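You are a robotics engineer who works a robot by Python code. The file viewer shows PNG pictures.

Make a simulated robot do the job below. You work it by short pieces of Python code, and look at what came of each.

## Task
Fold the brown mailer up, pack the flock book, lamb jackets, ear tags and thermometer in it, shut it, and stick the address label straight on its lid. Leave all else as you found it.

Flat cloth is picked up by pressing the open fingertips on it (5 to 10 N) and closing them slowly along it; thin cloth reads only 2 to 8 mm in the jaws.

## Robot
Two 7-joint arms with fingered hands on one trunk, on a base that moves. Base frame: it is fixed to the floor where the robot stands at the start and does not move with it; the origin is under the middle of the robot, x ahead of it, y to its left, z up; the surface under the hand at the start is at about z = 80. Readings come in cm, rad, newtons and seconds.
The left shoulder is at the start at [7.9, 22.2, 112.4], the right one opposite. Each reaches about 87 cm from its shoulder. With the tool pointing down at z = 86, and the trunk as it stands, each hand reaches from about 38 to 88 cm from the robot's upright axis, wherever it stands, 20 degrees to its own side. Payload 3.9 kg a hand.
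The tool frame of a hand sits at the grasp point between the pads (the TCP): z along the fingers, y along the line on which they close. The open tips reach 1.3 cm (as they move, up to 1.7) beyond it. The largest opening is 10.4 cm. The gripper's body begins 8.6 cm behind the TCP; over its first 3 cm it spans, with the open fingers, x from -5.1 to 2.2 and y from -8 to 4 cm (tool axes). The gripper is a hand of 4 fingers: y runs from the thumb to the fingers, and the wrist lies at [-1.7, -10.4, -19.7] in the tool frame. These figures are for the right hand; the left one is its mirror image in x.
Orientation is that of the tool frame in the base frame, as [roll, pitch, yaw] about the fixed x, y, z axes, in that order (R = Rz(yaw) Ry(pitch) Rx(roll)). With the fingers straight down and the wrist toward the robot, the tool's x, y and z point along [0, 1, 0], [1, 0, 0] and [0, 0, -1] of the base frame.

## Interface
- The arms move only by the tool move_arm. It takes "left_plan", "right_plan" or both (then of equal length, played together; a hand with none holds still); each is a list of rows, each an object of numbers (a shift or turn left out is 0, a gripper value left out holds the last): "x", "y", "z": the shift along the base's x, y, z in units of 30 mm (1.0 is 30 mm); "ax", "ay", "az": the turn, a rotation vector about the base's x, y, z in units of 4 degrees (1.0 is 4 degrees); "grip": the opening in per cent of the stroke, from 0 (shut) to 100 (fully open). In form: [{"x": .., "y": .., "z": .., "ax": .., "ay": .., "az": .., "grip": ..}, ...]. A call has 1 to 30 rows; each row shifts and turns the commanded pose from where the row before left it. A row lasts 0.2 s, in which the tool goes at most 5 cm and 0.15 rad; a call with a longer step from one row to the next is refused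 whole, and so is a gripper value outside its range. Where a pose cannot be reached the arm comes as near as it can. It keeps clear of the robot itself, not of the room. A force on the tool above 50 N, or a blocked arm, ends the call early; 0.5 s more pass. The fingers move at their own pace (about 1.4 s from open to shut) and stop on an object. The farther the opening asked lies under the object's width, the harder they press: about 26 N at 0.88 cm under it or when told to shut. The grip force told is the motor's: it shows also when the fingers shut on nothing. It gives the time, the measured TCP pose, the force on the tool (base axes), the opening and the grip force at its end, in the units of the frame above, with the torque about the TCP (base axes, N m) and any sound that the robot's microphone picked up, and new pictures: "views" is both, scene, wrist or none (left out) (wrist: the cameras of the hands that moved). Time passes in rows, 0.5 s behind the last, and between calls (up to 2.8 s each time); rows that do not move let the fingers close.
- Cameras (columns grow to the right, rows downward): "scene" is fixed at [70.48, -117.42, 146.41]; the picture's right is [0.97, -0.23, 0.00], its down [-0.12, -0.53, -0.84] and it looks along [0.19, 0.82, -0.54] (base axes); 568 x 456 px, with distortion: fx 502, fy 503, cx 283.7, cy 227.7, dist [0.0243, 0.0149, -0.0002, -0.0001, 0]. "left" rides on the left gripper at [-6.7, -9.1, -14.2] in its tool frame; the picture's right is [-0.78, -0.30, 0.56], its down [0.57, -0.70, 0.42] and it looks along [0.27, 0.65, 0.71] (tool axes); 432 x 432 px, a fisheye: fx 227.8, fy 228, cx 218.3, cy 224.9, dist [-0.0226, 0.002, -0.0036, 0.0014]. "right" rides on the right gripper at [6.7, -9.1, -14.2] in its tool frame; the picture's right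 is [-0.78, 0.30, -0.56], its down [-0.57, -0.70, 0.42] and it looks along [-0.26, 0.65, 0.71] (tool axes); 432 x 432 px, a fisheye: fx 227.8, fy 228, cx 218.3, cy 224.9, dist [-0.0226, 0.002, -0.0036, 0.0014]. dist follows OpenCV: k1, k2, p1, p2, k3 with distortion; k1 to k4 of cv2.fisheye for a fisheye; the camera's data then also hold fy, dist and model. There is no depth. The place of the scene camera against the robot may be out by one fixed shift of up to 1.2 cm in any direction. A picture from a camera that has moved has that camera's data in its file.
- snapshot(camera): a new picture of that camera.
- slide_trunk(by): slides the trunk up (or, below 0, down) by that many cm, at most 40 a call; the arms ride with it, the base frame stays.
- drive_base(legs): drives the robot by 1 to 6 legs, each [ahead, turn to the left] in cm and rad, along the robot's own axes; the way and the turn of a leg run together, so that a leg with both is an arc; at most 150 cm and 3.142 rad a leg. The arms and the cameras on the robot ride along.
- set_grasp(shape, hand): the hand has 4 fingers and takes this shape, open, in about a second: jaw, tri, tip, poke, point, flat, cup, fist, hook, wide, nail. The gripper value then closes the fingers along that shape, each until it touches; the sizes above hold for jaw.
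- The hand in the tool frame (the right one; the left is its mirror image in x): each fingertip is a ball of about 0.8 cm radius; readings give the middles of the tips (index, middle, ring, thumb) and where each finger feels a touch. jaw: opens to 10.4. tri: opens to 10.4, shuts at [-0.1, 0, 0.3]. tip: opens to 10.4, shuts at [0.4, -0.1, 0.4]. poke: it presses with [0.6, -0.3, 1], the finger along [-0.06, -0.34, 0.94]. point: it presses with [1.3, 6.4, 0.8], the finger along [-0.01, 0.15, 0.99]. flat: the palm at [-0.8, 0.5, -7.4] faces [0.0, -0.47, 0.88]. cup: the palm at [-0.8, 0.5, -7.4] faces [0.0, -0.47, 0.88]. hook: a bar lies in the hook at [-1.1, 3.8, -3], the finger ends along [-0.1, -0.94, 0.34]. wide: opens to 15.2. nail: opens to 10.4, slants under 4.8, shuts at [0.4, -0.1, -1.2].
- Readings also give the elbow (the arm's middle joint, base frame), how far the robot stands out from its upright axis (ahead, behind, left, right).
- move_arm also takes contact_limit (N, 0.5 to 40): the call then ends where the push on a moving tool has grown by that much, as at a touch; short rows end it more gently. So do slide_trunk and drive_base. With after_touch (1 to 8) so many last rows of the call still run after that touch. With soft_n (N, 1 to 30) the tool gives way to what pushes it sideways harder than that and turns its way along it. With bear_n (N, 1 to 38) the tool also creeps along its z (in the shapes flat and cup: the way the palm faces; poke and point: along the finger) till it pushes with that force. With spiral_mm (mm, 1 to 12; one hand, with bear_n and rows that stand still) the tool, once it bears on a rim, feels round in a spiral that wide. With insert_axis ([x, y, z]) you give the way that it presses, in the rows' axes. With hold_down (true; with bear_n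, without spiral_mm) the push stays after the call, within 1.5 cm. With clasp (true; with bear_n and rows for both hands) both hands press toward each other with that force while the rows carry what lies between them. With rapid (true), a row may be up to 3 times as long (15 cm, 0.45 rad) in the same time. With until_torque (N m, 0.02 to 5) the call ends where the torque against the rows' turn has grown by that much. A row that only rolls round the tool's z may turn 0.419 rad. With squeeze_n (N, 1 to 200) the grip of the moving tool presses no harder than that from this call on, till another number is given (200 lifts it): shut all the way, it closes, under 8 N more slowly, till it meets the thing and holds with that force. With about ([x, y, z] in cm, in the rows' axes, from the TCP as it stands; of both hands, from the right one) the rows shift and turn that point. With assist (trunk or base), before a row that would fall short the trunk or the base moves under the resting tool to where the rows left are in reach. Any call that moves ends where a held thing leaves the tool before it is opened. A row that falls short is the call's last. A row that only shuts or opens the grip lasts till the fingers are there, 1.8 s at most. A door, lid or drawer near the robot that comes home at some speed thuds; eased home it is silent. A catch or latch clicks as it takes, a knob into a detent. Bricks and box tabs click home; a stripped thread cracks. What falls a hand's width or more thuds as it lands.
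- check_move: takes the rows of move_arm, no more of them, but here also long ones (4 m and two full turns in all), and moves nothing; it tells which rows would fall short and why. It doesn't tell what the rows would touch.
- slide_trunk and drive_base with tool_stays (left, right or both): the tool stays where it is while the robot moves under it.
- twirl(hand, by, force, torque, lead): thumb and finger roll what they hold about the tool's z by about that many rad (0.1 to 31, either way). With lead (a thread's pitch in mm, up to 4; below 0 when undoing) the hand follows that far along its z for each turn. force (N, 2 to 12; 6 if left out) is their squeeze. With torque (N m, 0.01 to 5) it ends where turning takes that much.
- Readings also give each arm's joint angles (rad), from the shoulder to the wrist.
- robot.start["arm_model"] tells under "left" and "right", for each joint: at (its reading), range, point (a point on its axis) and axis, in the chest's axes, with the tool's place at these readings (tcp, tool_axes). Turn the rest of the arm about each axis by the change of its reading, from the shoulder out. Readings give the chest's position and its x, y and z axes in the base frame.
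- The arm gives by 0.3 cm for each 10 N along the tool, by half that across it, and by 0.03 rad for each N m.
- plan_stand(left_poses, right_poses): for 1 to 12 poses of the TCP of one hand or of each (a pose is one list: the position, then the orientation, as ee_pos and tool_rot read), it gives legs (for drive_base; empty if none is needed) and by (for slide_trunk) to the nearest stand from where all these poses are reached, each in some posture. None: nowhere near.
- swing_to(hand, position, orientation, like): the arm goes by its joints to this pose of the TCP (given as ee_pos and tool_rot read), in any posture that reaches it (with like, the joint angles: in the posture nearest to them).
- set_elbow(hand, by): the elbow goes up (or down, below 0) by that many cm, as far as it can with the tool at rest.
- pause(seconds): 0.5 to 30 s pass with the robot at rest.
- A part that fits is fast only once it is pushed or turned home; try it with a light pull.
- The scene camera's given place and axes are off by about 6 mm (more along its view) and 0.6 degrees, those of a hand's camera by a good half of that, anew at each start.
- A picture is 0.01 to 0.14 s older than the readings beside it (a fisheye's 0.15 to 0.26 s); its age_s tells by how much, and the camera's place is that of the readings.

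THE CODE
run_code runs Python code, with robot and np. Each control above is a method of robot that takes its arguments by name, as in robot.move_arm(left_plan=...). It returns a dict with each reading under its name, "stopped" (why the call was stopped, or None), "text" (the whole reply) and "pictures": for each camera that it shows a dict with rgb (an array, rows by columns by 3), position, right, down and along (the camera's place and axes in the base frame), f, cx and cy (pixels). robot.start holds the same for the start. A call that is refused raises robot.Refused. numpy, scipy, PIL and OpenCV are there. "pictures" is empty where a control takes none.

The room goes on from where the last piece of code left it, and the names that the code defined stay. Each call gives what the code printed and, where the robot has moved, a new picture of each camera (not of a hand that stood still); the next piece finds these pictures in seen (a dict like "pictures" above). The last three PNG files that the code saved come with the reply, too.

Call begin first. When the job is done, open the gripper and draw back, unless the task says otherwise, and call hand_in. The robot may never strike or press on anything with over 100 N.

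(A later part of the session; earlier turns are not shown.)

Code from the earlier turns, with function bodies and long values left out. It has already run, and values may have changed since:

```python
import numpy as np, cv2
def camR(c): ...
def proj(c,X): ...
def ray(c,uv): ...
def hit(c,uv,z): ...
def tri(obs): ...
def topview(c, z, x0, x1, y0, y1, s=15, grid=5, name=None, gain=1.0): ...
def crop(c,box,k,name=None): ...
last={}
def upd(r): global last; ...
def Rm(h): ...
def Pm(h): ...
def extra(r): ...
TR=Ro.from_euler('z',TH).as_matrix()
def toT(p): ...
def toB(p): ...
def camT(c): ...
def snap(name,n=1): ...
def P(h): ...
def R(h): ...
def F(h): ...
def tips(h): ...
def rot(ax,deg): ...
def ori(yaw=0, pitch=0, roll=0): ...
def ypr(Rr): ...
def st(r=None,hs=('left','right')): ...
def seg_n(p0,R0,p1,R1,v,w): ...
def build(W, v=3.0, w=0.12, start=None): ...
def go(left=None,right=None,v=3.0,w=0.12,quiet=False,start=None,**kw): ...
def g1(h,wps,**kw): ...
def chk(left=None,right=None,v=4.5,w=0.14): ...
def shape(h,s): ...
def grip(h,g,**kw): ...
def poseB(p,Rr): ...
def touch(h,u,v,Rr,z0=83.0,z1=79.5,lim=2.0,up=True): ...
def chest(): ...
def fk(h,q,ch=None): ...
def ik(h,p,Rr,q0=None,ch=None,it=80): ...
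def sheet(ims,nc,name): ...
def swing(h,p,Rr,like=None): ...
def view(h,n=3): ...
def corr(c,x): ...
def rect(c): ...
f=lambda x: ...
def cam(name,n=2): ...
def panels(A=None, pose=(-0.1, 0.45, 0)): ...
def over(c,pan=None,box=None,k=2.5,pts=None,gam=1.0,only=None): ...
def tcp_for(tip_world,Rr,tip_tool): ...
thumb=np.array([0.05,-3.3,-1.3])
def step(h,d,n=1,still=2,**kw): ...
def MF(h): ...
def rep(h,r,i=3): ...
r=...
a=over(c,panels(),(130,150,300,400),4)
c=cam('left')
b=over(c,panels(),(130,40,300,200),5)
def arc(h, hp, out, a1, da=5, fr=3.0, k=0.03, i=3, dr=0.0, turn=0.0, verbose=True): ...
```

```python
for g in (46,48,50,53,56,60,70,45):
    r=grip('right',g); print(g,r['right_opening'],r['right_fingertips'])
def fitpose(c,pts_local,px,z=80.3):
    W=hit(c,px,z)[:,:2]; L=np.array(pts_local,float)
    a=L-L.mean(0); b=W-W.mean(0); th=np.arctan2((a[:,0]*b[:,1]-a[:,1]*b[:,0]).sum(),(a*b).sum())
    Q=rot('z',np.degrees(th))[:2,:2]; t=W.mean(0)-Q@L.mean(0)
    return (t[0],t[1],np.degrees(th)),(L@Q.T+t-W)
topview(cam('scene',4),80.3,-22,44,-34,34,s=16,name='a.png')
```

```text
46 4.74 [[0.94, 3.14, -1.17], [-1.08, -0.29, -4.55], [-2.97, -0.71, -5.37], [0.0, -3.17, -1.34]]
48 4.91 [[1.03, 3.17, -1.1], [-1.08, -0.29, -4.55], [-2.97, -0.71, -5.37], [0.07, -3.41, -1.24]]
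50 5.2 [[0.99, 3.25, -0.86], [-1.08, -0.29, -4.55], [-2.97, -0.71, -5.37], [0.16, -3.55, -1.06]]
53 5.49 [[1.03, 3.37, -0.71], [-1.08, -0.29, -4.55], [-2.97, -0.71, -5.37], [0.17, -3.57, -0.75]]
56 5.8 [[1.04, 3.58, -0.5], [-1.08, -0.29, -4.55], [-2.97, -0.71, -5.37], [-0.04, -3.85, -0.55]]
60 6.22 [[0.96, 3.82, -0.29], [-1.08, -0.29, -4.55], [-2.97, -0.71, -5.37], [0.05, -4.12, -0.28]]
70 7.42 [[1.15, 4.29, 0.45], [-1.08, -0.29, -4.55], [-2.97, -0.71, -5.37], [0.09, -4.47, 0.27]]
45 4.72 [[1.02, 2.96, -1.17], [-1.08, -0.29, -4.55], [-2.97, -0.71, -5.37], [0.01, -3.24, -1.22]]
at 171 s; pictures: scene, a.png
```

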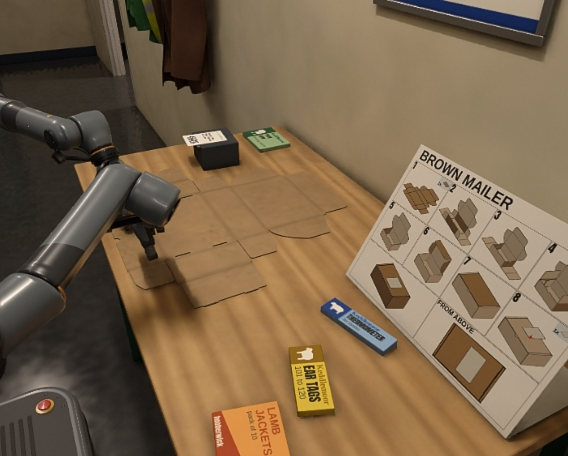

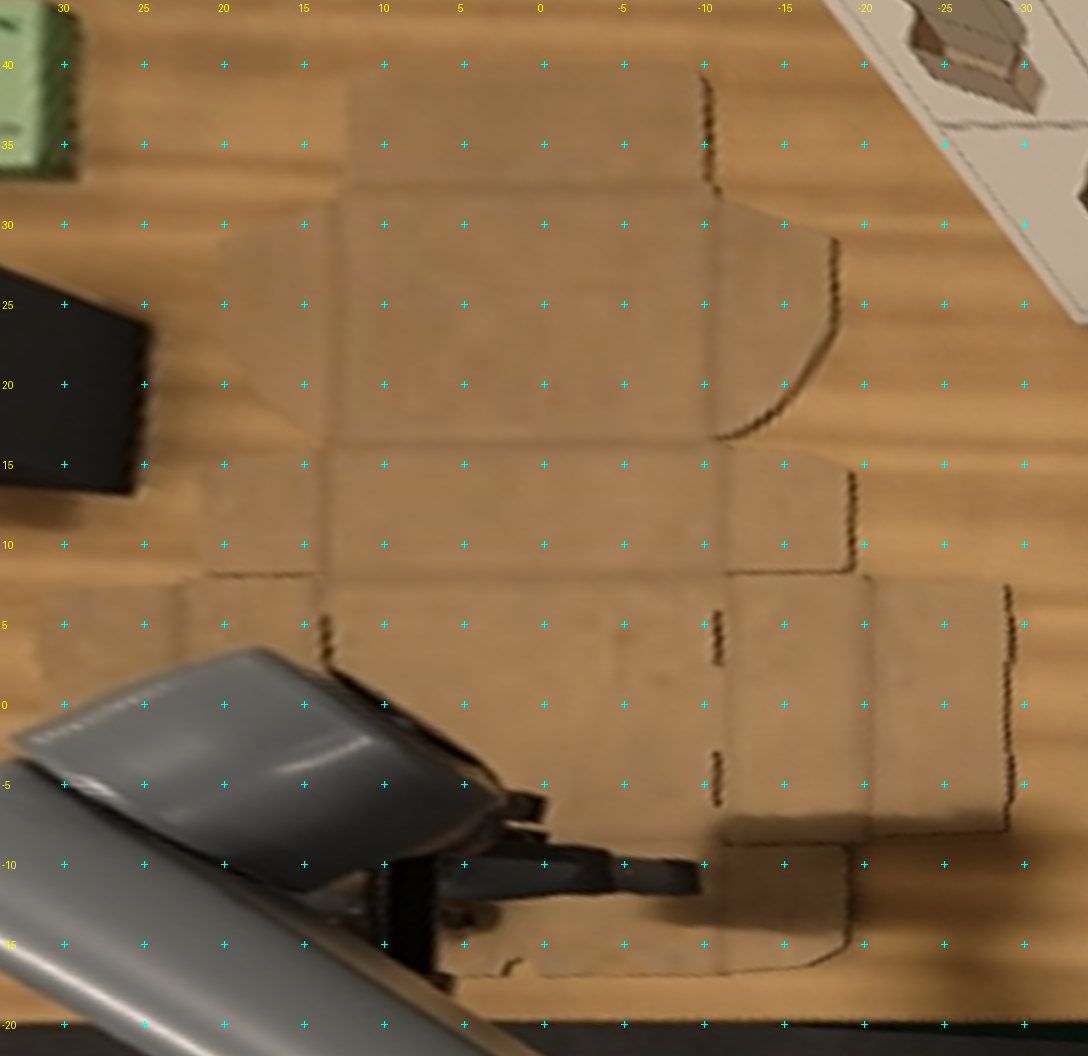

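```python
import time
t0=time.time()
r=upd(robot.move_arm(left_plan=[{}]*6,bear_n=20,hold_down=True)); st(r,('left',)); print(last['left_fingertips'])
def arc(h,hp,out,a1,da=4,fr=4.5,k=0.03,i=3,dr=0.0,turn=0.0,off=(0,0,0),verbose=True,lost=True):
    out=np.array(out,float); up=np.array([0,0,1.]); hp=np.array(hp,float)
    cp=lambda: tips(h)[i]+R(h)@np.array(off,float)
    t=cp()-hp; a=np.degrees(np.arctan2(t@up,t@out)); rad=np.hypot(t@up,t@out); ax=np.cross(out,up)
    e=lambda a: out*np.cos(np.radians(a))+up*np.sin(np.radians(a))
    first=True
    while abs(a1-a)>0.1:
        d=np.clip(a1-a,-da,da)
        c=0 if (fr is None or first) else np.clip(k*(MF(h)@e(a)-fr),-0.12,0.08)
        first=False
        r2=rad+c+dr
        mv=r2*e(a+d)-rad*e(a); a+=d; rad=r2
        n=max(1,int(np.ceil(abs(d)/3)))
        dd=TR@mv/3/n; rv=TR@ax*turn*d/4/n
        ab=TR@(cp()-P(h))
        kw=dict(about=[float(x) for x in ab]) if turn else {}
        r=upd(robot.move_arm(**{h+'_plan':[dict(x=float(dd[0]),y=float(dd[1]),z=float(dd[2]),ax=float(rv[0]),ay=float(rv[1]),az=float(rv[2]))]*n+[{}]*3},**kw))
        tc=r.get(h+'_touch')
        if verbose: print('a %.0f r %.2f'%(a,rad),'cp',cp(),'Frad %.1f Ftan %.1f'%(MF(h)@e(a),MF(h)@e(a+90)),None if not tc or tc[i] is None else np.array(tc[i])-last[h+'_fingertips'][i],r['stopped'] or '')
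        if r['stopped']: return False
        if lost and fr is not None and np.linalg.norm(MF(h))<0.7 and not tc: print('lost'); return False
    return True
RRt=ori(90,7)
go(right=[(tcp_for((-12,-20.8,87),RRt,thumb),RRt),(tcp_for((-12,-20.8,81.6),RRt,thumb),RRt)],quiet=True)
r=go(right=[(P('right')-[0,0,1.5],RRt)],v=0.08,contact_limit=2,quiet=True); rep('right',r)
for k in range(10):
    r=step('right',(0,0.15,0),1,3); rep('right',r)
    if MF('right')[1]<-4: break
arc('right',(-12,-11.0,80.2),(0,-1,0),60,off=(0,0.68,0.72))
print(time.time()-t0)
```

```text
t 172.7 stopped: None | left_mean force: [-0.59, -0.32, 18.88] | left_still pressing with: 20 | left_touch: [[-1.39, 2.69, 1.29], -, -, [-0.38, -3.11, 1.27]] | right_mean force: [0.03, 0.1, -0.11] | left joints allow a turn about the tool's z of: [3.316, -1.745]
  left [-13.21   6.83  81.6 ] ypr [-70.   -0.3   0.2] F [-0.7 -0.8 20.3] open 3.65 gf 0.1 jaw
[[-0.86, 2.67, 0.41], [1.12, 2.65, 0.36], [3.19, 2.71, 0.06], [0.0, -2.62, 0.37]]
[-11.93 -17.23  79.93] tip [-11.93 -20.59  80.75] MF [ 0.05  0.09 -0.11] touch [None, None, None, [0.32, -3.48, -0.38]] stopped in row 10 (right hand): the force on the tool changed by as much as was asked; the commanded pose now lies on the row's line, as far along as the tool got 
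[-11.9  -17.18  80.01] tip [-11.88 -20.56  80.96] MF [ 0.02 -0.35  0.64] touch [None, None, None, [0.31, -3.38, -0.4]]  
[-12.   -17.06  79.99] tip [-11.98 -20.37  80.87] MF [-0.2  -0.28  1.13] touch [None, None, None, [0.35, -3.51, -0.42]]  
[-12.04 -16.82  79.98] tip [-12.13 -20.11  80.86] MF [ 0.29  0.02 -0.06] touch None  
[-12.01 -16.67  79.92] tip [-12.11 -19.95  80.8 ] MF [-0.17  0.02  0.22] touch None  
[-11.88 -16.6   79.92] tip [-11.98 -19.89  80.8 ] MF [0.07 0.1  0.01] touch None  
[-12.   -16.48  80.03] tip [-12.06 -19.9   80.87] MF [-0.86 -3.18  0.16] touch [None, None, None, [-0.29, -2.7, -0.5]]  
[-11.89 -16.42  79.99] tip [-11.92 -19.8   80.94] MF [-1.04 -6.19  0.53] touch [None, None, None, [-0.41, -2.54, -0.52]]  
a 5 r 8.04 cp [-11.96 -19.07  80.95] Frad 5.9 Ftan -0.5 [-0.44  0.64  0.85] 
a 9 r 8.08 cp [-12.02 -18.97  81.55] Frad 6.2 Ftan -0.4 [-0.53  0.64  0.85] 
a 13 r 8.13 cp [-11.99 -19.01  82.01] Frad 4.5 Ftan -0.8 [-0.46  0.83  0.8 ] 
a 17 r 8.13 cp [-11.93 -18.85  82.39] Frad 4.4 Ftan -0.7 [-0.54  0.74  0.97] 
a 21 r 8.13 cp [-12.06 -18.55  82.93] Frad 4.4 Ftan -0.6 [-0.52  0.64  0.79] 
a 25 r 8.12 cp [-11.95 -18.32  83.81] Frad 5.4 Ftan -0.7 [-0.55  0.57  0.84] 
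a 29 r 8.15 cp [-11.9  -18.11  84.11] Frad 3.9 Ftan -0.6 [-0.49  0.59  0.77] 
a 33 r 8.13 cp [-11.96 -17.69  84.56] Frad 4.3 Ftan -0.3 [-0.44  0.62  0.8 ] 
a 37 r 8.12 cp [-12.29 -17.55  85.14] Frad 2.6 Ftan -0.7 [-0.58  0.66  0.79] 
a 41 r 8.07 cp [-11.99 -17.09  85.46] Frad 3.7 Ftan -0.6 [-0.41  0.61  0.71] 
a 45 r 8.04 cp [-12.07 -16.68  85.86] Frad 3.8 Ftan -0.6 [-0.45  0.62  0.78] 
a 49 r 8.02 cp [-11.86 -16.21  86.36] Frad 4.3 Ftan -0.3 [-0.21  0.52  0.92] 
a 53 r 8.01 cp [-12.2  -15.89  86.59] Frad 3.1 Ftan -0.1 [-0.12  0.65  0.88] 
a 57 r 7.97 cp [-12.07 -15.22  86.87] Frad 3.6 Ftan -0.6 [0.37 0.51 0.91] 
a 60 r 7.95 cp [-12.01 -14.8   87.07] Frad 5.2 Ftan -1.0 [0.47 0.55 0.74] 
69.69784903526306
at 202 s; pictures: scene, right
```

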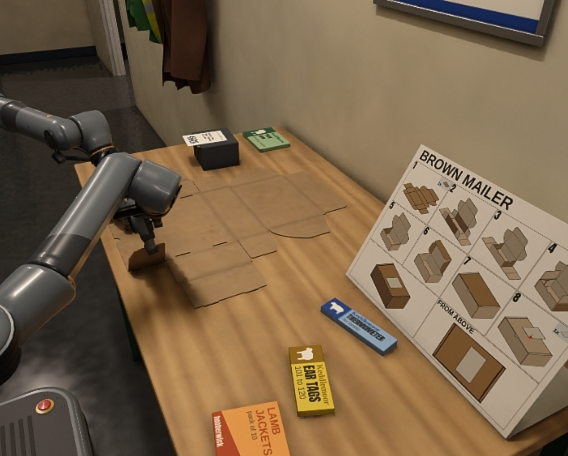

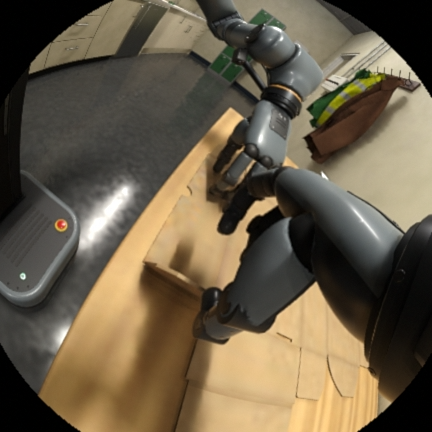

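```python
POSE=(-0.2,1.35,0.3)
go(right=[(P('right')+[0,-0.8,0.8],None),(P('right')+[0,-6,2],None)],v=0.8)
r=upd(robot.pause(seconds=2))
c=cam('right'); s_=cam('scene')
ims=[]
for a in (20,40):
    ims.append(over(c,panels({'efR':a},POSE),(100,140,280,340),3.5,only=['efR','front']))
for a in (20,40):
    ims.append(over(s_,panels({'efR':a},POSE),(100,210,220,320),5,only=['efR','front','sR']))
sheet(ims,2,'a.png')
```

```text
t 204.4 stopped: None | left_still pressing with: 20 | left_touch: [[-1.42, 2.59, 1.31], -, -, [-0.39, -3.09, 1.23]] | right joints allow a turn about the tool's z of: [2.094, -2.618]
  right [-12.15 -18.2   88.76] ypr [90.2  7.1 -0.2] F [0.1 0.6 0.4] open 4.64 gf 0.1 nail
at 206 s; pictures: scene, right, a.png
```

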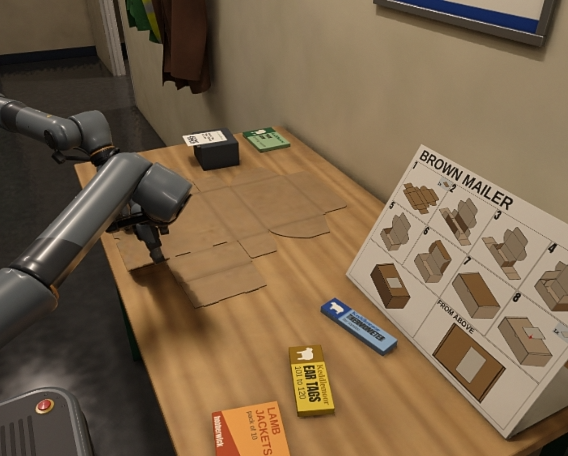

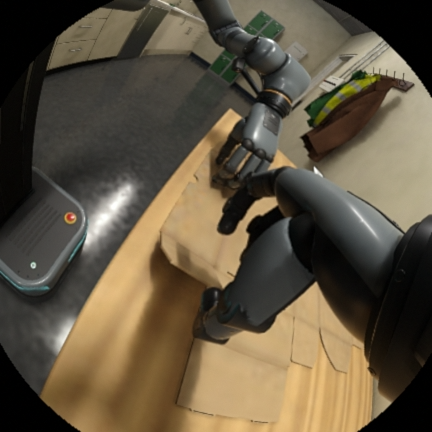

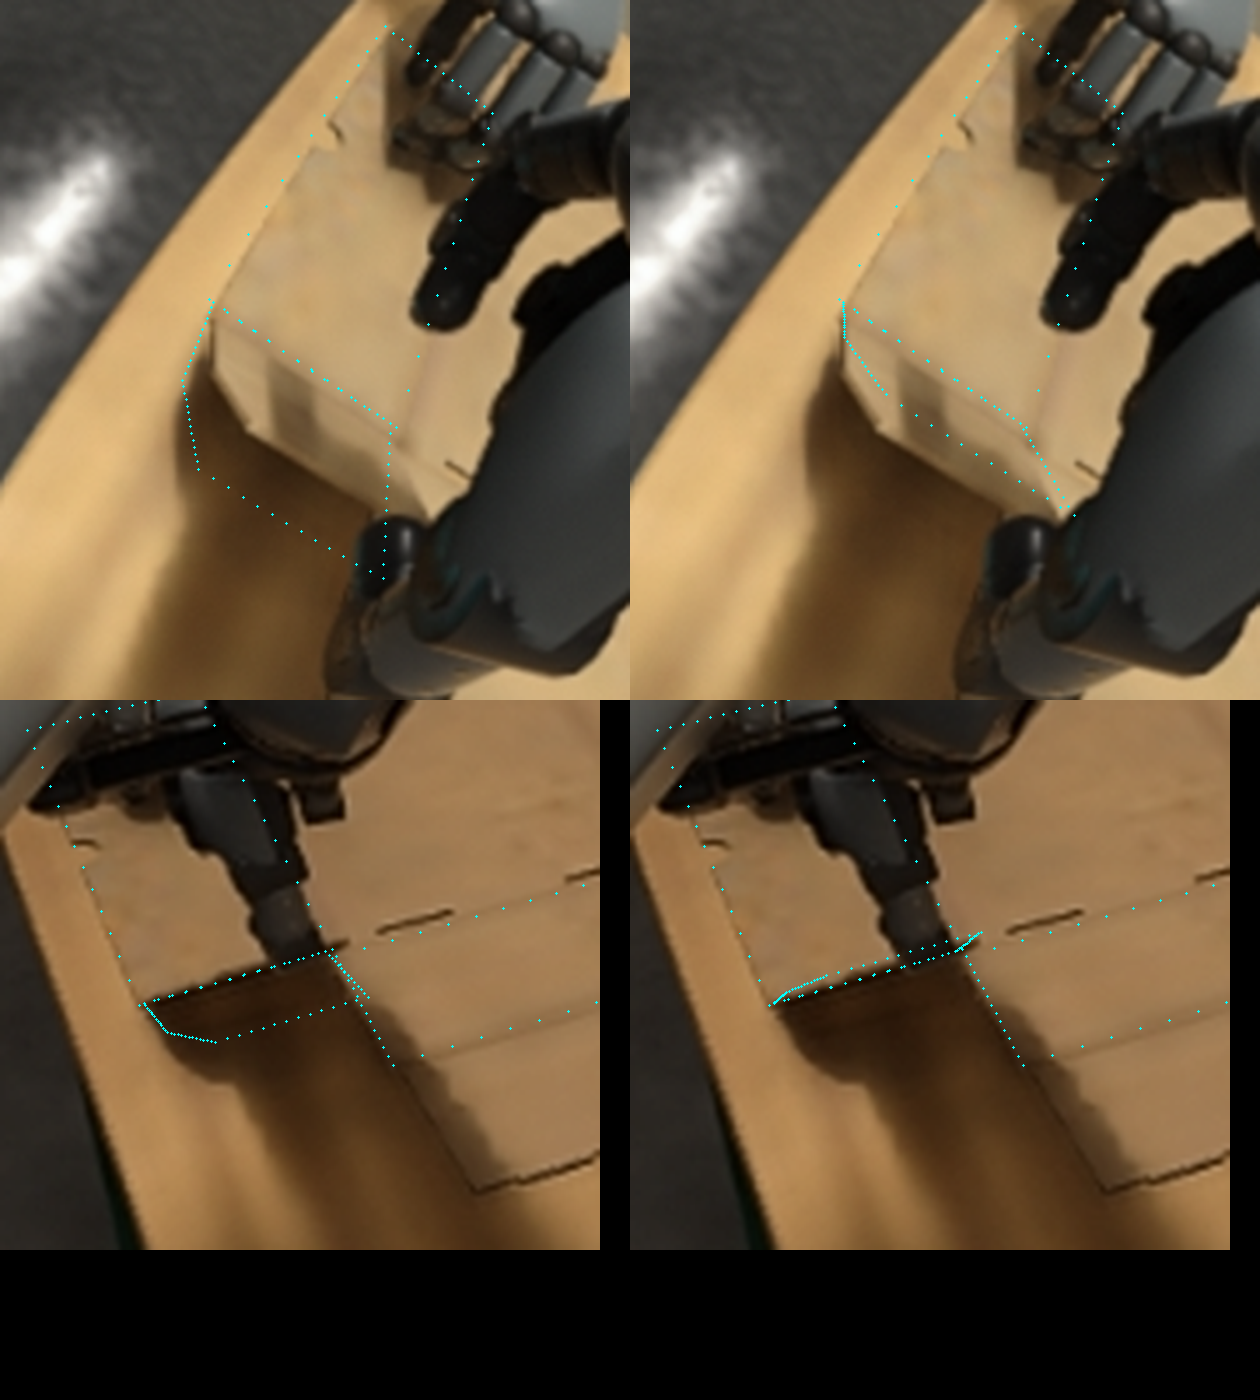

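```python
def hold(h,u,v,Rr,n=25,g=35,zfrom=None,z0=82.2):
    wp=[]
    if zfrom: wp=[((u,v,zfrom),Rr,g)]
    g1(h,wp+[((u,v,z0),Rr,g)],quiet=True)
    r=upd(robot.move_arm(**{h+'_plan':[{}]*8},bear_n=n,hold_down=True)); st(None,(h,)); return r
def lift(h,dz=5,v=1.5): return g1(h,[(P(h)+[0,0,dz],None)],v=v,quiet=True)
def strut(h,edge,out,hp,a1=62,fr=7,pitch=7,i=3):
    out=np.array(out,float); edge=np.array(edge,float)
    if i==3: yaw=np.degrees(np.arctan2(-out[1],-out[0])); Rr=ori(yaw,pitch); off=(0,0.68,0.72)
    else: yaw=np.degrees(np.arctan2(out[1],out[0])); Rr=ori(yaw,-pitch); off=(0,-0.68,0.72)
    tt=np.array(last[h+'_fingertips'][i]); p=np.r_[edge[:2]+out[:2]*1.7,81.5]
    g1(h,[(tcp_for(p+[0,0,6],Rr,tt),Rr),(tcp_for(p,Rr,tt),Rr)],quiet=True)
    r=g1(h,[(P(h)-[0,0,1.5],Rr)],v=0.08,contact_limit=2,quiet=True); rep(h,r,i)
    for k in range(16):
        f=MF(h)@out if k else 0
        r=step(h,-out*(0.2 if f<1.5 else 0.1),1,3)
        if MF(h)@out>fr-1: break
    rep(h,r,i)
    return arc(h,hp,out,a1,da=5,off=off,fr=fr,i=i)
lift('left',4); lift('right',4)
hold('left',-0.5,3,ori(-80),25,zfrom=86)
topview(cam('scene',3),80.3,-22,20,-34,10,s=16,name='a.png')
strut('right',(0,-29.0),(0,-1,0),(0,-20.6,80.2),a1=25)
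```

```text
left [-0.28  2.78 81.51] ypr [-80.2   0.    0.6] F [-1.3  1.6 25.2] open 3.88 gf 0.0 jaw
[  0.33 -27.18  80.01] tip [  0.34 -30.51  80.9 ] MF [0.01 0.05 0.05] touch [None, None, None, [0.32, -3.43, -0.51]] stopped in row 11 (right hand): the force on the tool changed by as much as was asked; the commanded pose now lies on the row's line, as far along as the tool got 
[  0.39 -26.14  80.03] tip [  0.47 -29.48  80.93] MF [-0.43 -6.65  1.63] touch [None, None, None, [-0.27, -2.77, -0.49]]  
a 6 r 8.12 cp [  0.3  -28.66  80.84] Frad 7.2 Ftan -1.1 [-0.43  0.5   0.77] 
a 11 r 8.13 cp [  0.32 -28.65  81.46] Frad 7.8 Ftan -0.8 [-0.47  0.66  0.7 ] 
a 16 r 8.15 cp [  0.3  -28.53  82.22] Frad 7.7 Ftan -1.4 [-0.5   0.64  0.92] 
a 21 r 8.17 cp [  0.22 -28.35  82.98] Frad 7.8 Ftan -1.3 [-0.5   0.65  0.85] 
a 25 r 8.20 cp [  0.3  -27.94  83.58] Frad 8.2 Ftan -1.6 [-0.45  0.6   0.75]
at 236 s; pictures: scene, right, left, a.png
```

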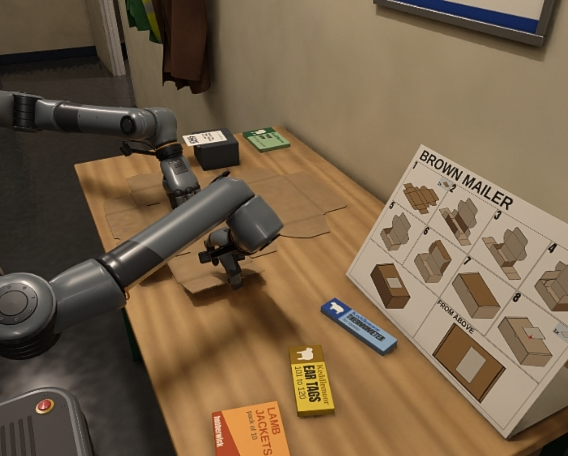

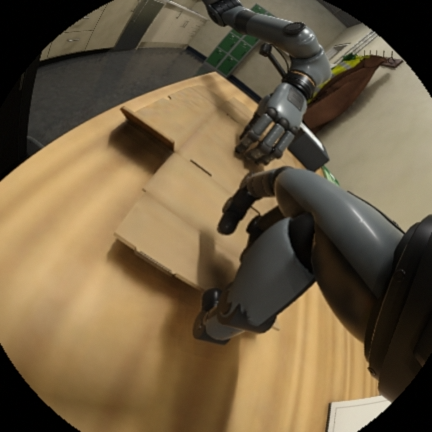

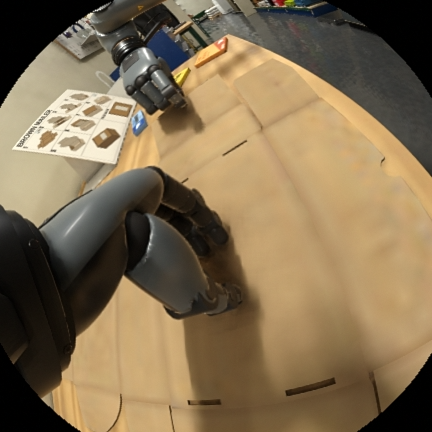

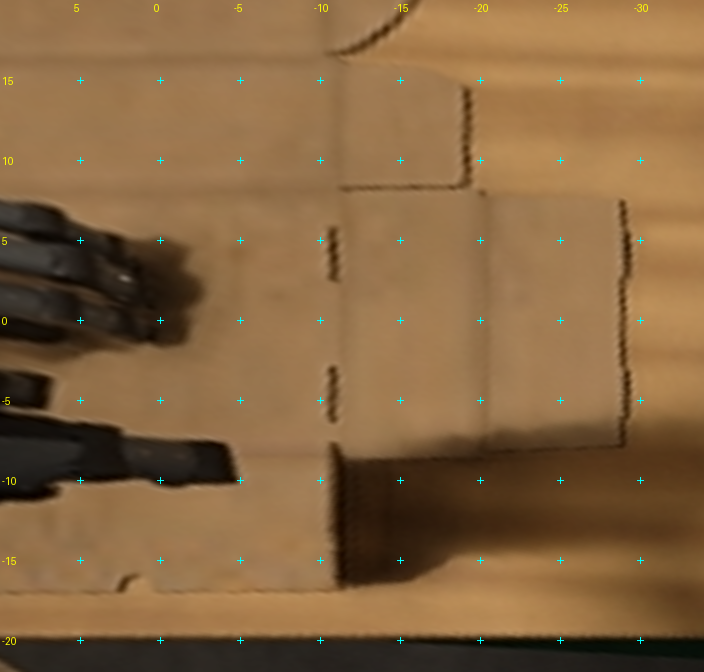

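```python
arc('right',(0,-20.6,80.2),(0,-1,0),75,da=5,off=(0,0.68,0.72),fr=7)
c0=cam('right')
go(right=[(P('right')+[0,-0.6,0.8],None),(P('right')+[0,-6,3],None)],v=0.8)
r=upd(robot.pause(seconds=1))
POSE=(-0.2,1.3,0.2)
c=cam('right'); s_=cam('scene')
ims=[over(c0,None,(80,120,300,340),3),over(c,panels({'efR':37,'rR':45},POSE),(80,120,300,340),3,only=['efR','rR','sR']),over(s_,panels({'efR':37,'rR':45},POSE),(110,200,290,320),4,only=['efR','rR','sR'])]
sheet(ims,2,'a.png')
```

```text
a 30 r 8.08 cp [  0.19 -27.75  84.31] Frad 7.9 Ftan -1.9 [-0.54  0.73  0.77] 
a 35 r 8.10 cp [  0.22 -27.37  84.91] Frad 9.1 Ftan -1.4 [-0.51  0.56  0.82] 
a 40 r 8.17 cp [  0.29 -26.75  85.72] Frad 8.5 Ftan -1.8 [-0.53  0.55  0.76] 
a 45 r 8.21 cp [  0.27 -26.25  86.17] Frad 6.6 Ftan -2.0 [-0.63  0.57  0.79] 
a 50 r 8.20 cp [  0.23 -25.8   86.65] Frad 6.3 Ftan -1.7 [-0.36  0.58  0.83] 
a 55 r 8.18 cp [  0.29 -25.16  87.22] Frad 6.8 Ftan -1.8 [-0.1   0.51  0.85] 
a 60 r 8.17 cp [  0.28 -24.59  87.57] Frad 8.0 Ftan -1.5 [0.32 0.47 0.93] 
a 65 r 8.20 cp [  0.34 -24.04  87.86] Frad 7.0 Ftan -2.0 [0.59 0.46 0.89] 
a 70 r 8.20 cp [  0.28 -23.4   88.22] Frad 6.5 Ftan -1.9 [0.52 0.53 0.89] 
a 75 r 8.19 cp [  0.25 -22.65  88.27] Frad 5.3 Ftan -1.5 [0.54 0.5  0.84] 
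a 75 r 8.13 cp [  0.24 -22.54  88.36] Frad 6.3 Ftan -1.6 [0.42 0.52 0.77] 
t 252.7 stopped: None | left_still pressing with: 25 | left_touch: [[-1.47, 2.66, 1.34], -, -, [-0.39, -3.1, 1.3]] | right joints allow a turn about the tool's z of: [3.665, -2.094]
  right [  0.36 -25.88  90.88] ypr [89.8  7.   0. ] F [-0.  -0.1  0.4] open 4.62 gf 0.1 nail
at 254 s; pictures: scene, right, a.png
```

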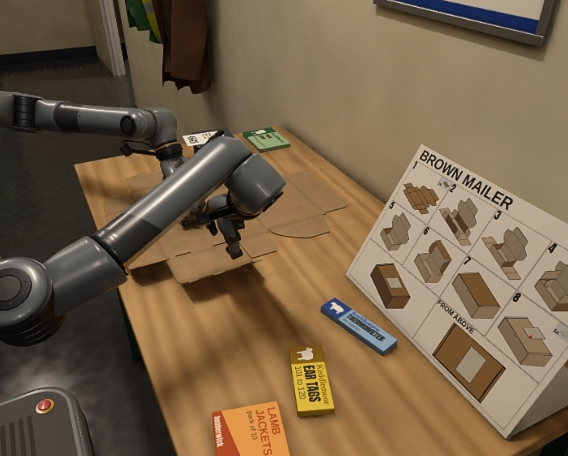

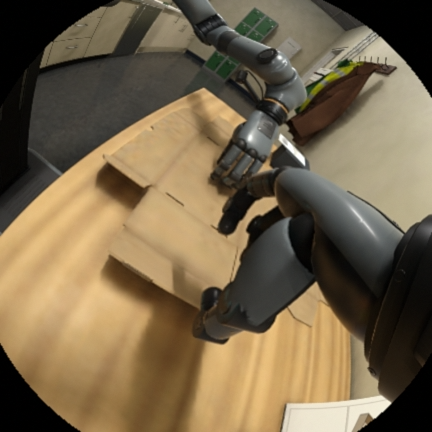

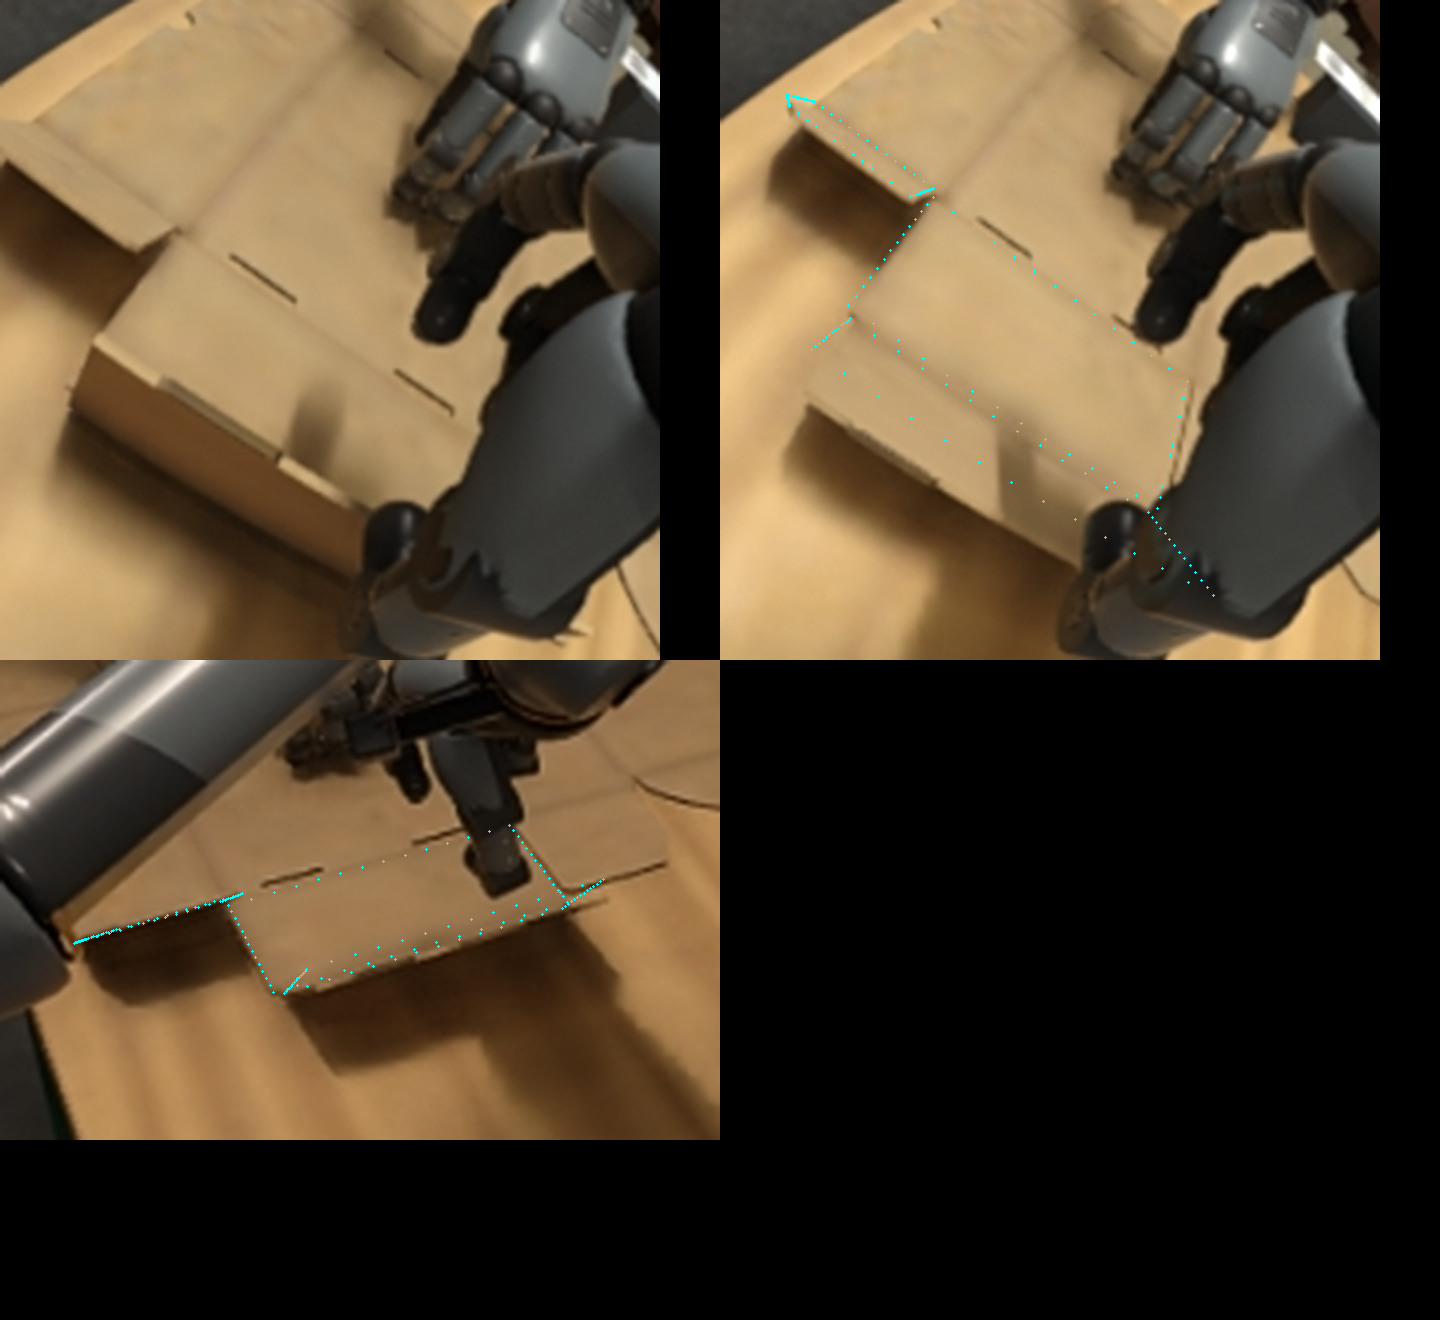

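```python
lift('left',8)
go(left=[((-1,24,92),ori(-90,7))],right=[((-1,-20,94),ori(80))],quiet=True)
shape('left','nail'); grip('left',45); shape('right','jaw')
go(right=[((-0.5,0,92),ori(80),35)],quiet=True)
hold('right',-0.5,0,ori(80),25)
go(left=[((0,29,88),ori(-90,7))],quiet=True)
c=cam('left'); 
sheet([topview(c,80.3,-20,20,5,40,s=18),over(c,panels({'efR':37,'rR':35},POSE),None,1.7)],2,'a.png')
print(last['left_fingertips'])
```

```text
right [-0.3   0.25 81.63] ypr [80.   0.1 -0.5] F [-2.3 -3.9 25.8] open 3.54 gf 2.9 jaw
[[-0.95, 3.05, -1.21], [1.12, -0.46, -4.53], [3.03, -0.64, -5.35], [-0.02, -3.25, -1.2]]
at 269 s; pictures: scene, right, left, a.png
```

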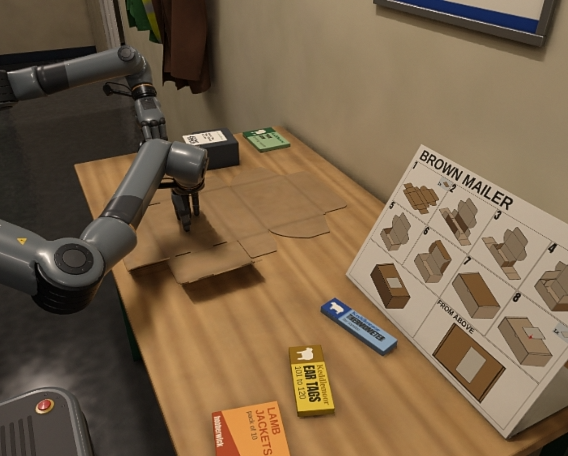

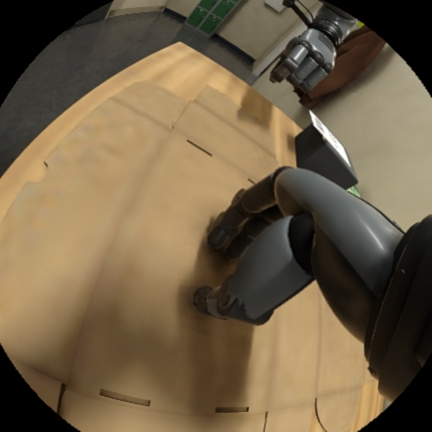

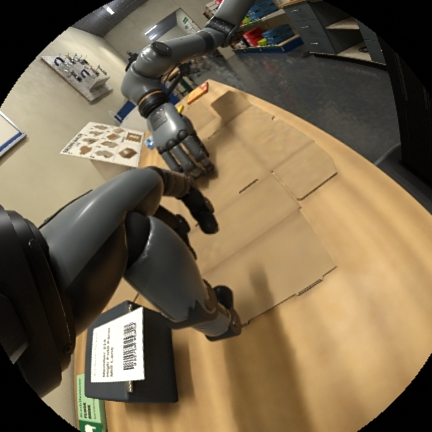

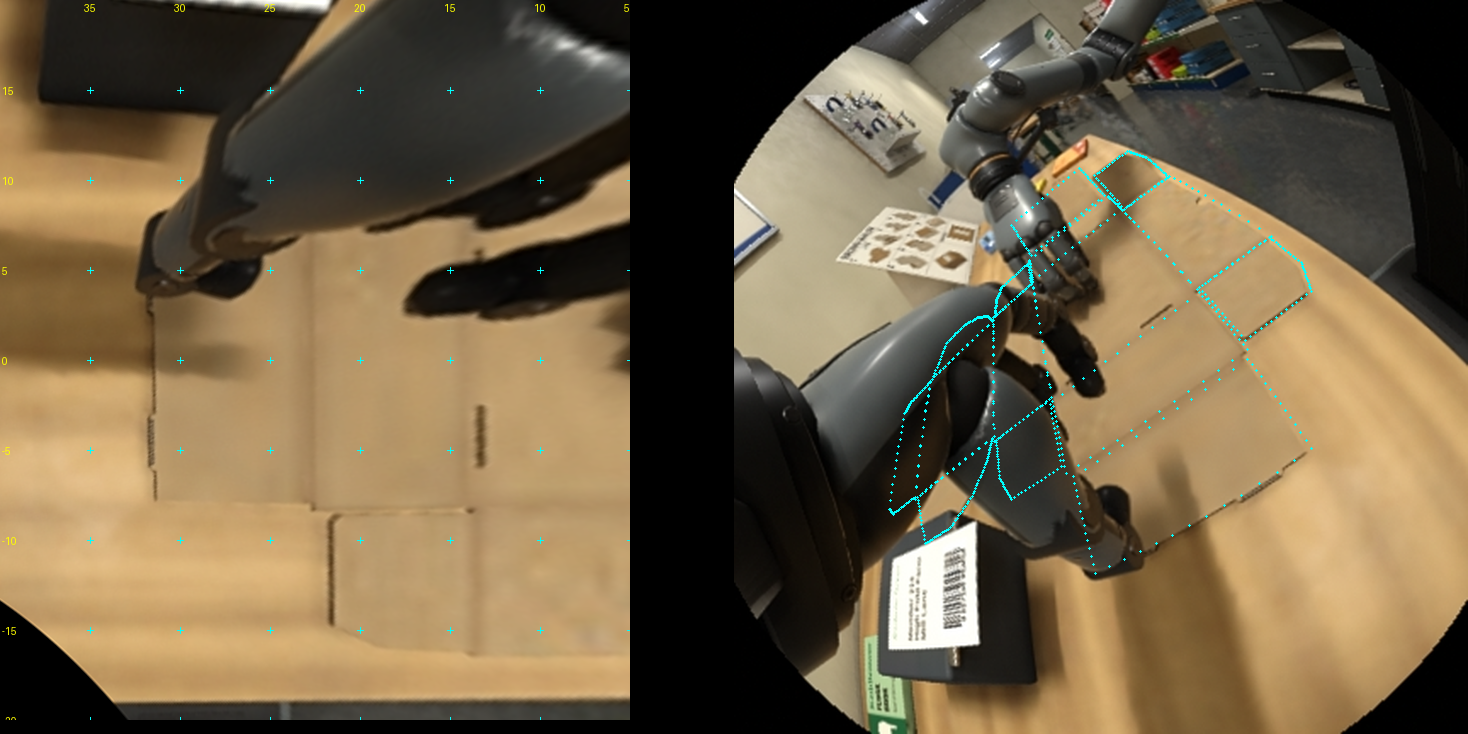

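```python
ok=strut('left',(0,31.4),(0,1,0),(0,22.95,80.2),a1=78)
go(left=[(P('left')+[0,0.6,0.8],None),(P('left')+[0,5,4],None)],v=0.8)
```

```text
[ 0.15 29.74 79.97] tip [-0.01 33.11 80.77] MF [-0.02  0.01 -0.18] touch [None, None, None, [-0.28, -3.36, -0.48]] stopped in row 14 (left hand): the force on the tool changed by as much as was asked; the commanded pose now lies on the row's line, as far along as the tool got 
[-0.06 28.4  80.  ] tip [-0.05 31.81 80.78] MF [0.01 7.35 4.09] touch [None, None, None, [0.3, -2.83, -0.37]]  
a 5 r 8.10 cp [-0.01 30.96 80.74] Frad 8.5 Ftan -0.8 [0.49 0.52 1.  ] 
a 10 r 8.15 cp [-0.15 31.03 81.42] Frad 9.1 Ftan -1.0 [0.46 0.66 0.82] 
a 15 r 8.21 cp [-0.01 30.93 82.09] Frad 7.2 Ftan -1.0 [0.49 0.68 0.7 ] 
a 20 r 8.22 cp [-0.15 30.77 82.78] Frad 6.5 Ftan -1.2 [0.52 0.64 0.84] 
a 25 r 8.20 cp [-0.08 30.36 83.67] Frad 7.0 Ftan -1.4 [0.56 0.66 0.78] 
a 30 r 8.20 cp [-0.01 30.04 84.28] Frad 7.9 Ftan -1.4 [0.49 0.59 0.78] 
a 35 r 8.23 cp [-0.01 29.72 85.  ] Frad 5.8 Ftan -1.7 [0.5  0.63 0.84] 
a 40 r 8.19 cp [-0.15 29.27 85.53] Frad 7.5 Ftan -1.8 [0.52 0.62 0.7 ] 
a 45 r 8.21 cp [-0.03 28.7  86.17] Frad 8.1 Ftan -1.7 [0.49 0.64 0.84] 
a 50 r 8.24 cp [-0.16 28.17 86.66] Frad 7.0 Ftan -1.6 [0.49 0.57 0.82] 
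a 55 r 8.24 cp [-0.1  27.47 86.99] Frad 7.5 Ftan -1.7 [0.24 0.57 0.75] 
a 60 r 8.26 cp [-0.18 26.97 87.56] Frad 7.0 Ftan -1.7 [-0.23  0.65  0.71] 
a 65 r 8.26 cp [-0.05 26.3  88.  ] Frad 7.2 Ftan -1.6 [-0.39  0.53  0.88] 
a 70 r 8.26 cp [ 0.07 25.54 88.23] Frad 6.3 Ftan -1.5 [-0.53  0.44  0.91] 
a 75 r 8.24 cp [-0.13 24.89 88.39] Frad 6.6 Ftan -1.4 [-0.62  0.59  0.87] 
a 78 r 8.23 cp [-0.13 24.27 88.49] Frad 7.5 Ftan -1.4 [-0.4   0.42  0.83] 
t 305.4 stopped: None | right_still pressing with: 25 | right_touch: [[1.31, 2.35, 1.28], -, -, [0.46, -2.84, 1.12]] | left joints allow a turn about the tool's z of: [2.094, -3.84]
  left [-0.07 26.64 91.97] ypr [-89.9   7.1   0.3] F [-0.4 -0.5  0. ] open 4.65 gf 0.2 nail
at 305 s; pictures: scene, left
```

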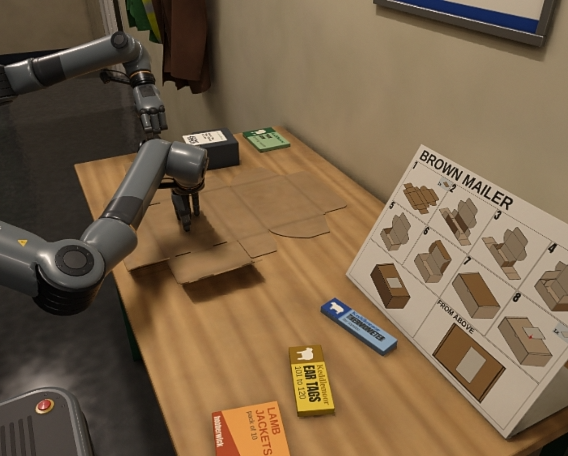

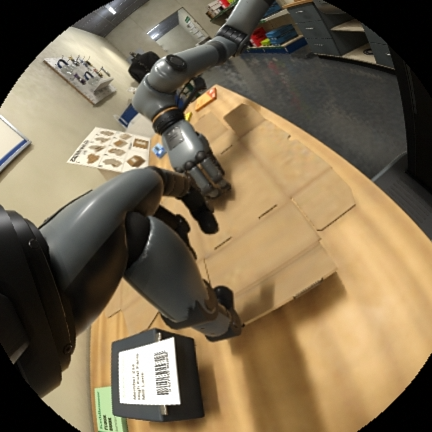

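```python
go(left=[((-4,26,98),ori(-40))],quiet=True)
r=upd(robot.move_arm(right_plan=[{}]*8,bear_n=7)); st(r,('right',))
d=TR@np.array([-6.5,-1.2,0])/3/20
r=upd(robot.move_arm(right_plan=[dict(x=float(d[0]),y=float(d[1]))]*20+[{}]*2,bear_n=7)); st(r,('right',))
lift('right',6)
go(right=[((-6,-24,104),ori(30))],quiet=True)
topview(cam('scene',3),80.3,-28,40,-34,34,s=16,name='a.png')
```

```text
t 309.3 stopped: None | left_mean force: [0.14, 0.05, -0.02] | right_mean force: [0.05, -0.45, 9.82] | right_touch: [[1.21, 2.4, 1.31], -, -, [0.42, -2.93, 1.26]] | right joints allow a turn about the tool's z of: [2.269, -1.92]
  right [-0.31  0.14 81.46] ypr [79.9  0.3 -0.2] F [-0.2 -0.3  6.8] open 3.56 gf 0.9 jaw
t 313.9 stopped: None | left_mean force: [-0.07, -0.08, 0.03] | right_mean force: [3.04, 1.38, 6.92] | right_touch: [[1.42, 2.72, 1.35], -, -, [0.42, -2.88, 1.28]] | right joints allow a turn about the tool's z of: [2.094, -2.967]
  right [-6.5  -1.08 81.48] ypr [79.8  0.4 -0.4] F [2.8 0.5 7.6] open 3.59 gf 0.7 jaw
at 317 s; pictures: scene, right, left, a.png
```

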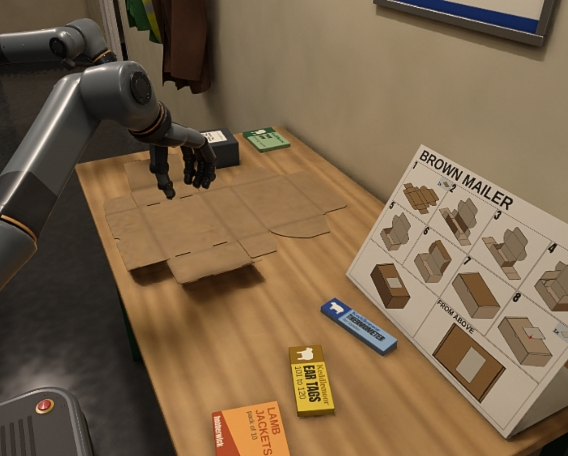

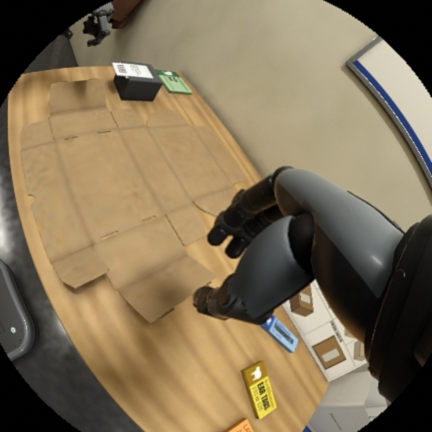

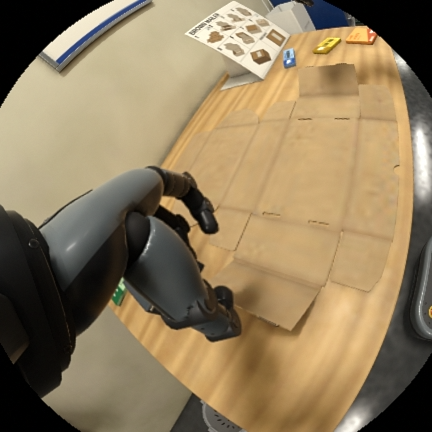

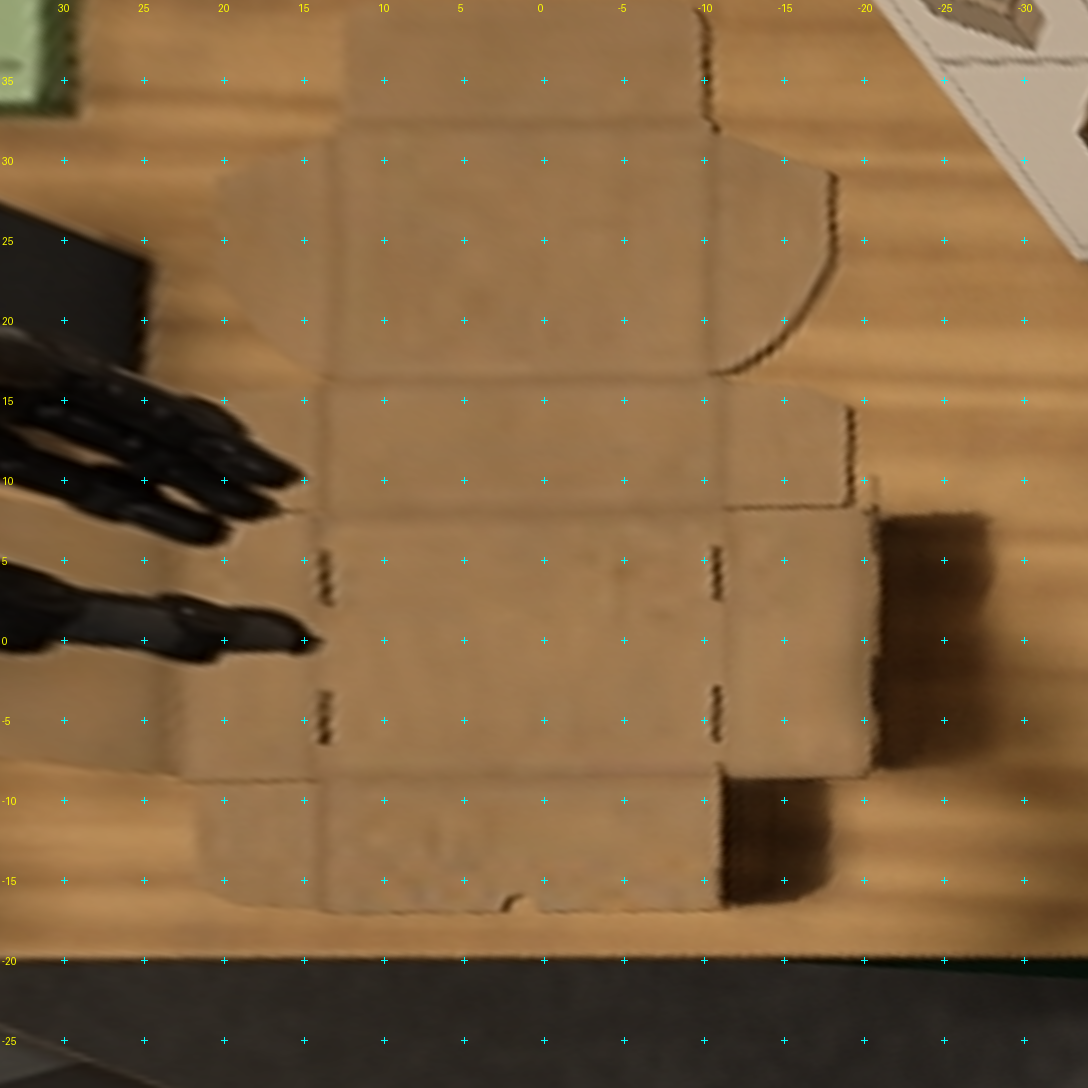

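```python
shape('right','flat'); print(last['right_fingertips'])
Rr=ori(15,-5)
p=tcp_for((11,1.3,82.3),Rr,last['right_fingertips'][1])
go(right=[(p+[0,-3,10],Rr),(p,Rr)])
r=go(right=[(p-[0,0,2],Rr)],v=0.1,contact_limit=4); print(tips('right'))
d=TR@np.array([-6.5,-1.2,0])/3/20
r=upd(robot.move_arm(right_plan=[dict(x=float(d[0]),y=float(d[1]))]*20+[{}]*2)); st(r,('right',)); print(tips('right'))
lift('right',5)
go(right=[((-6,-24,104),ori(30))],quiet=True)
topview(cam('scene',3),80.3,-28,40,-34,34,s=14,name='a.png')
```

```text
[[1.6, 9.19, -2.09], [-1.04, 9.95, -1.32], [-3.82, 9.08, -1.84], [4.59, 5.31, -4.49]]
t 321.5 stopped: None | right joints allow a turn about the tool's z of: [2.269, -2.094]
  right [ 1.08  0.14 81.97] ypr [15.2 -4.8  0. ] F [-0.3  0.6 -0.2] open 0.04 gf 0.1 flat
t 326.9 stopped: None | right_touch: [-, [-1.12, 10.67, -1.39], -, -] | right joints allow a turn about the tool's z of: [1.222, -2.094]
  right [ 0.93 -0.58 79.82] ypr [15.  -4.8  0.1] F [0.3 0.9 0.9] open 0.04 gf 0.0 flat
[[ 9.81  3.51 81.46]
 [11.64  1.11 80.92]
 [11.49 -1.77 81.38]
 [ 5.67  4.98 84.  ]]
t 331.4 stopped: None | left_mean force: [0.2, -0.39, -0.21] | right_mean force: [1.16, 0.5, 3.27] | right_touch: [-, [-1.04, 10.59, -1.29], -, -] | right joints allow a turn about the tool's z of: [1.92, -3.84]
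  right [-5.53 -1.53 79.85] ypr [14.8 -4.7  0.2] F [1.2 0.3 2.7] open 0.04 gf 0.0 flat
[[ 3.36  2.53 81.52]
 [ 5.04  0.07 80.85]
 [ 5.03 -2.76 81.42]
 [-0.78  4.01 84.05]]
at 335 s; pictures: scene, right, a.png
```

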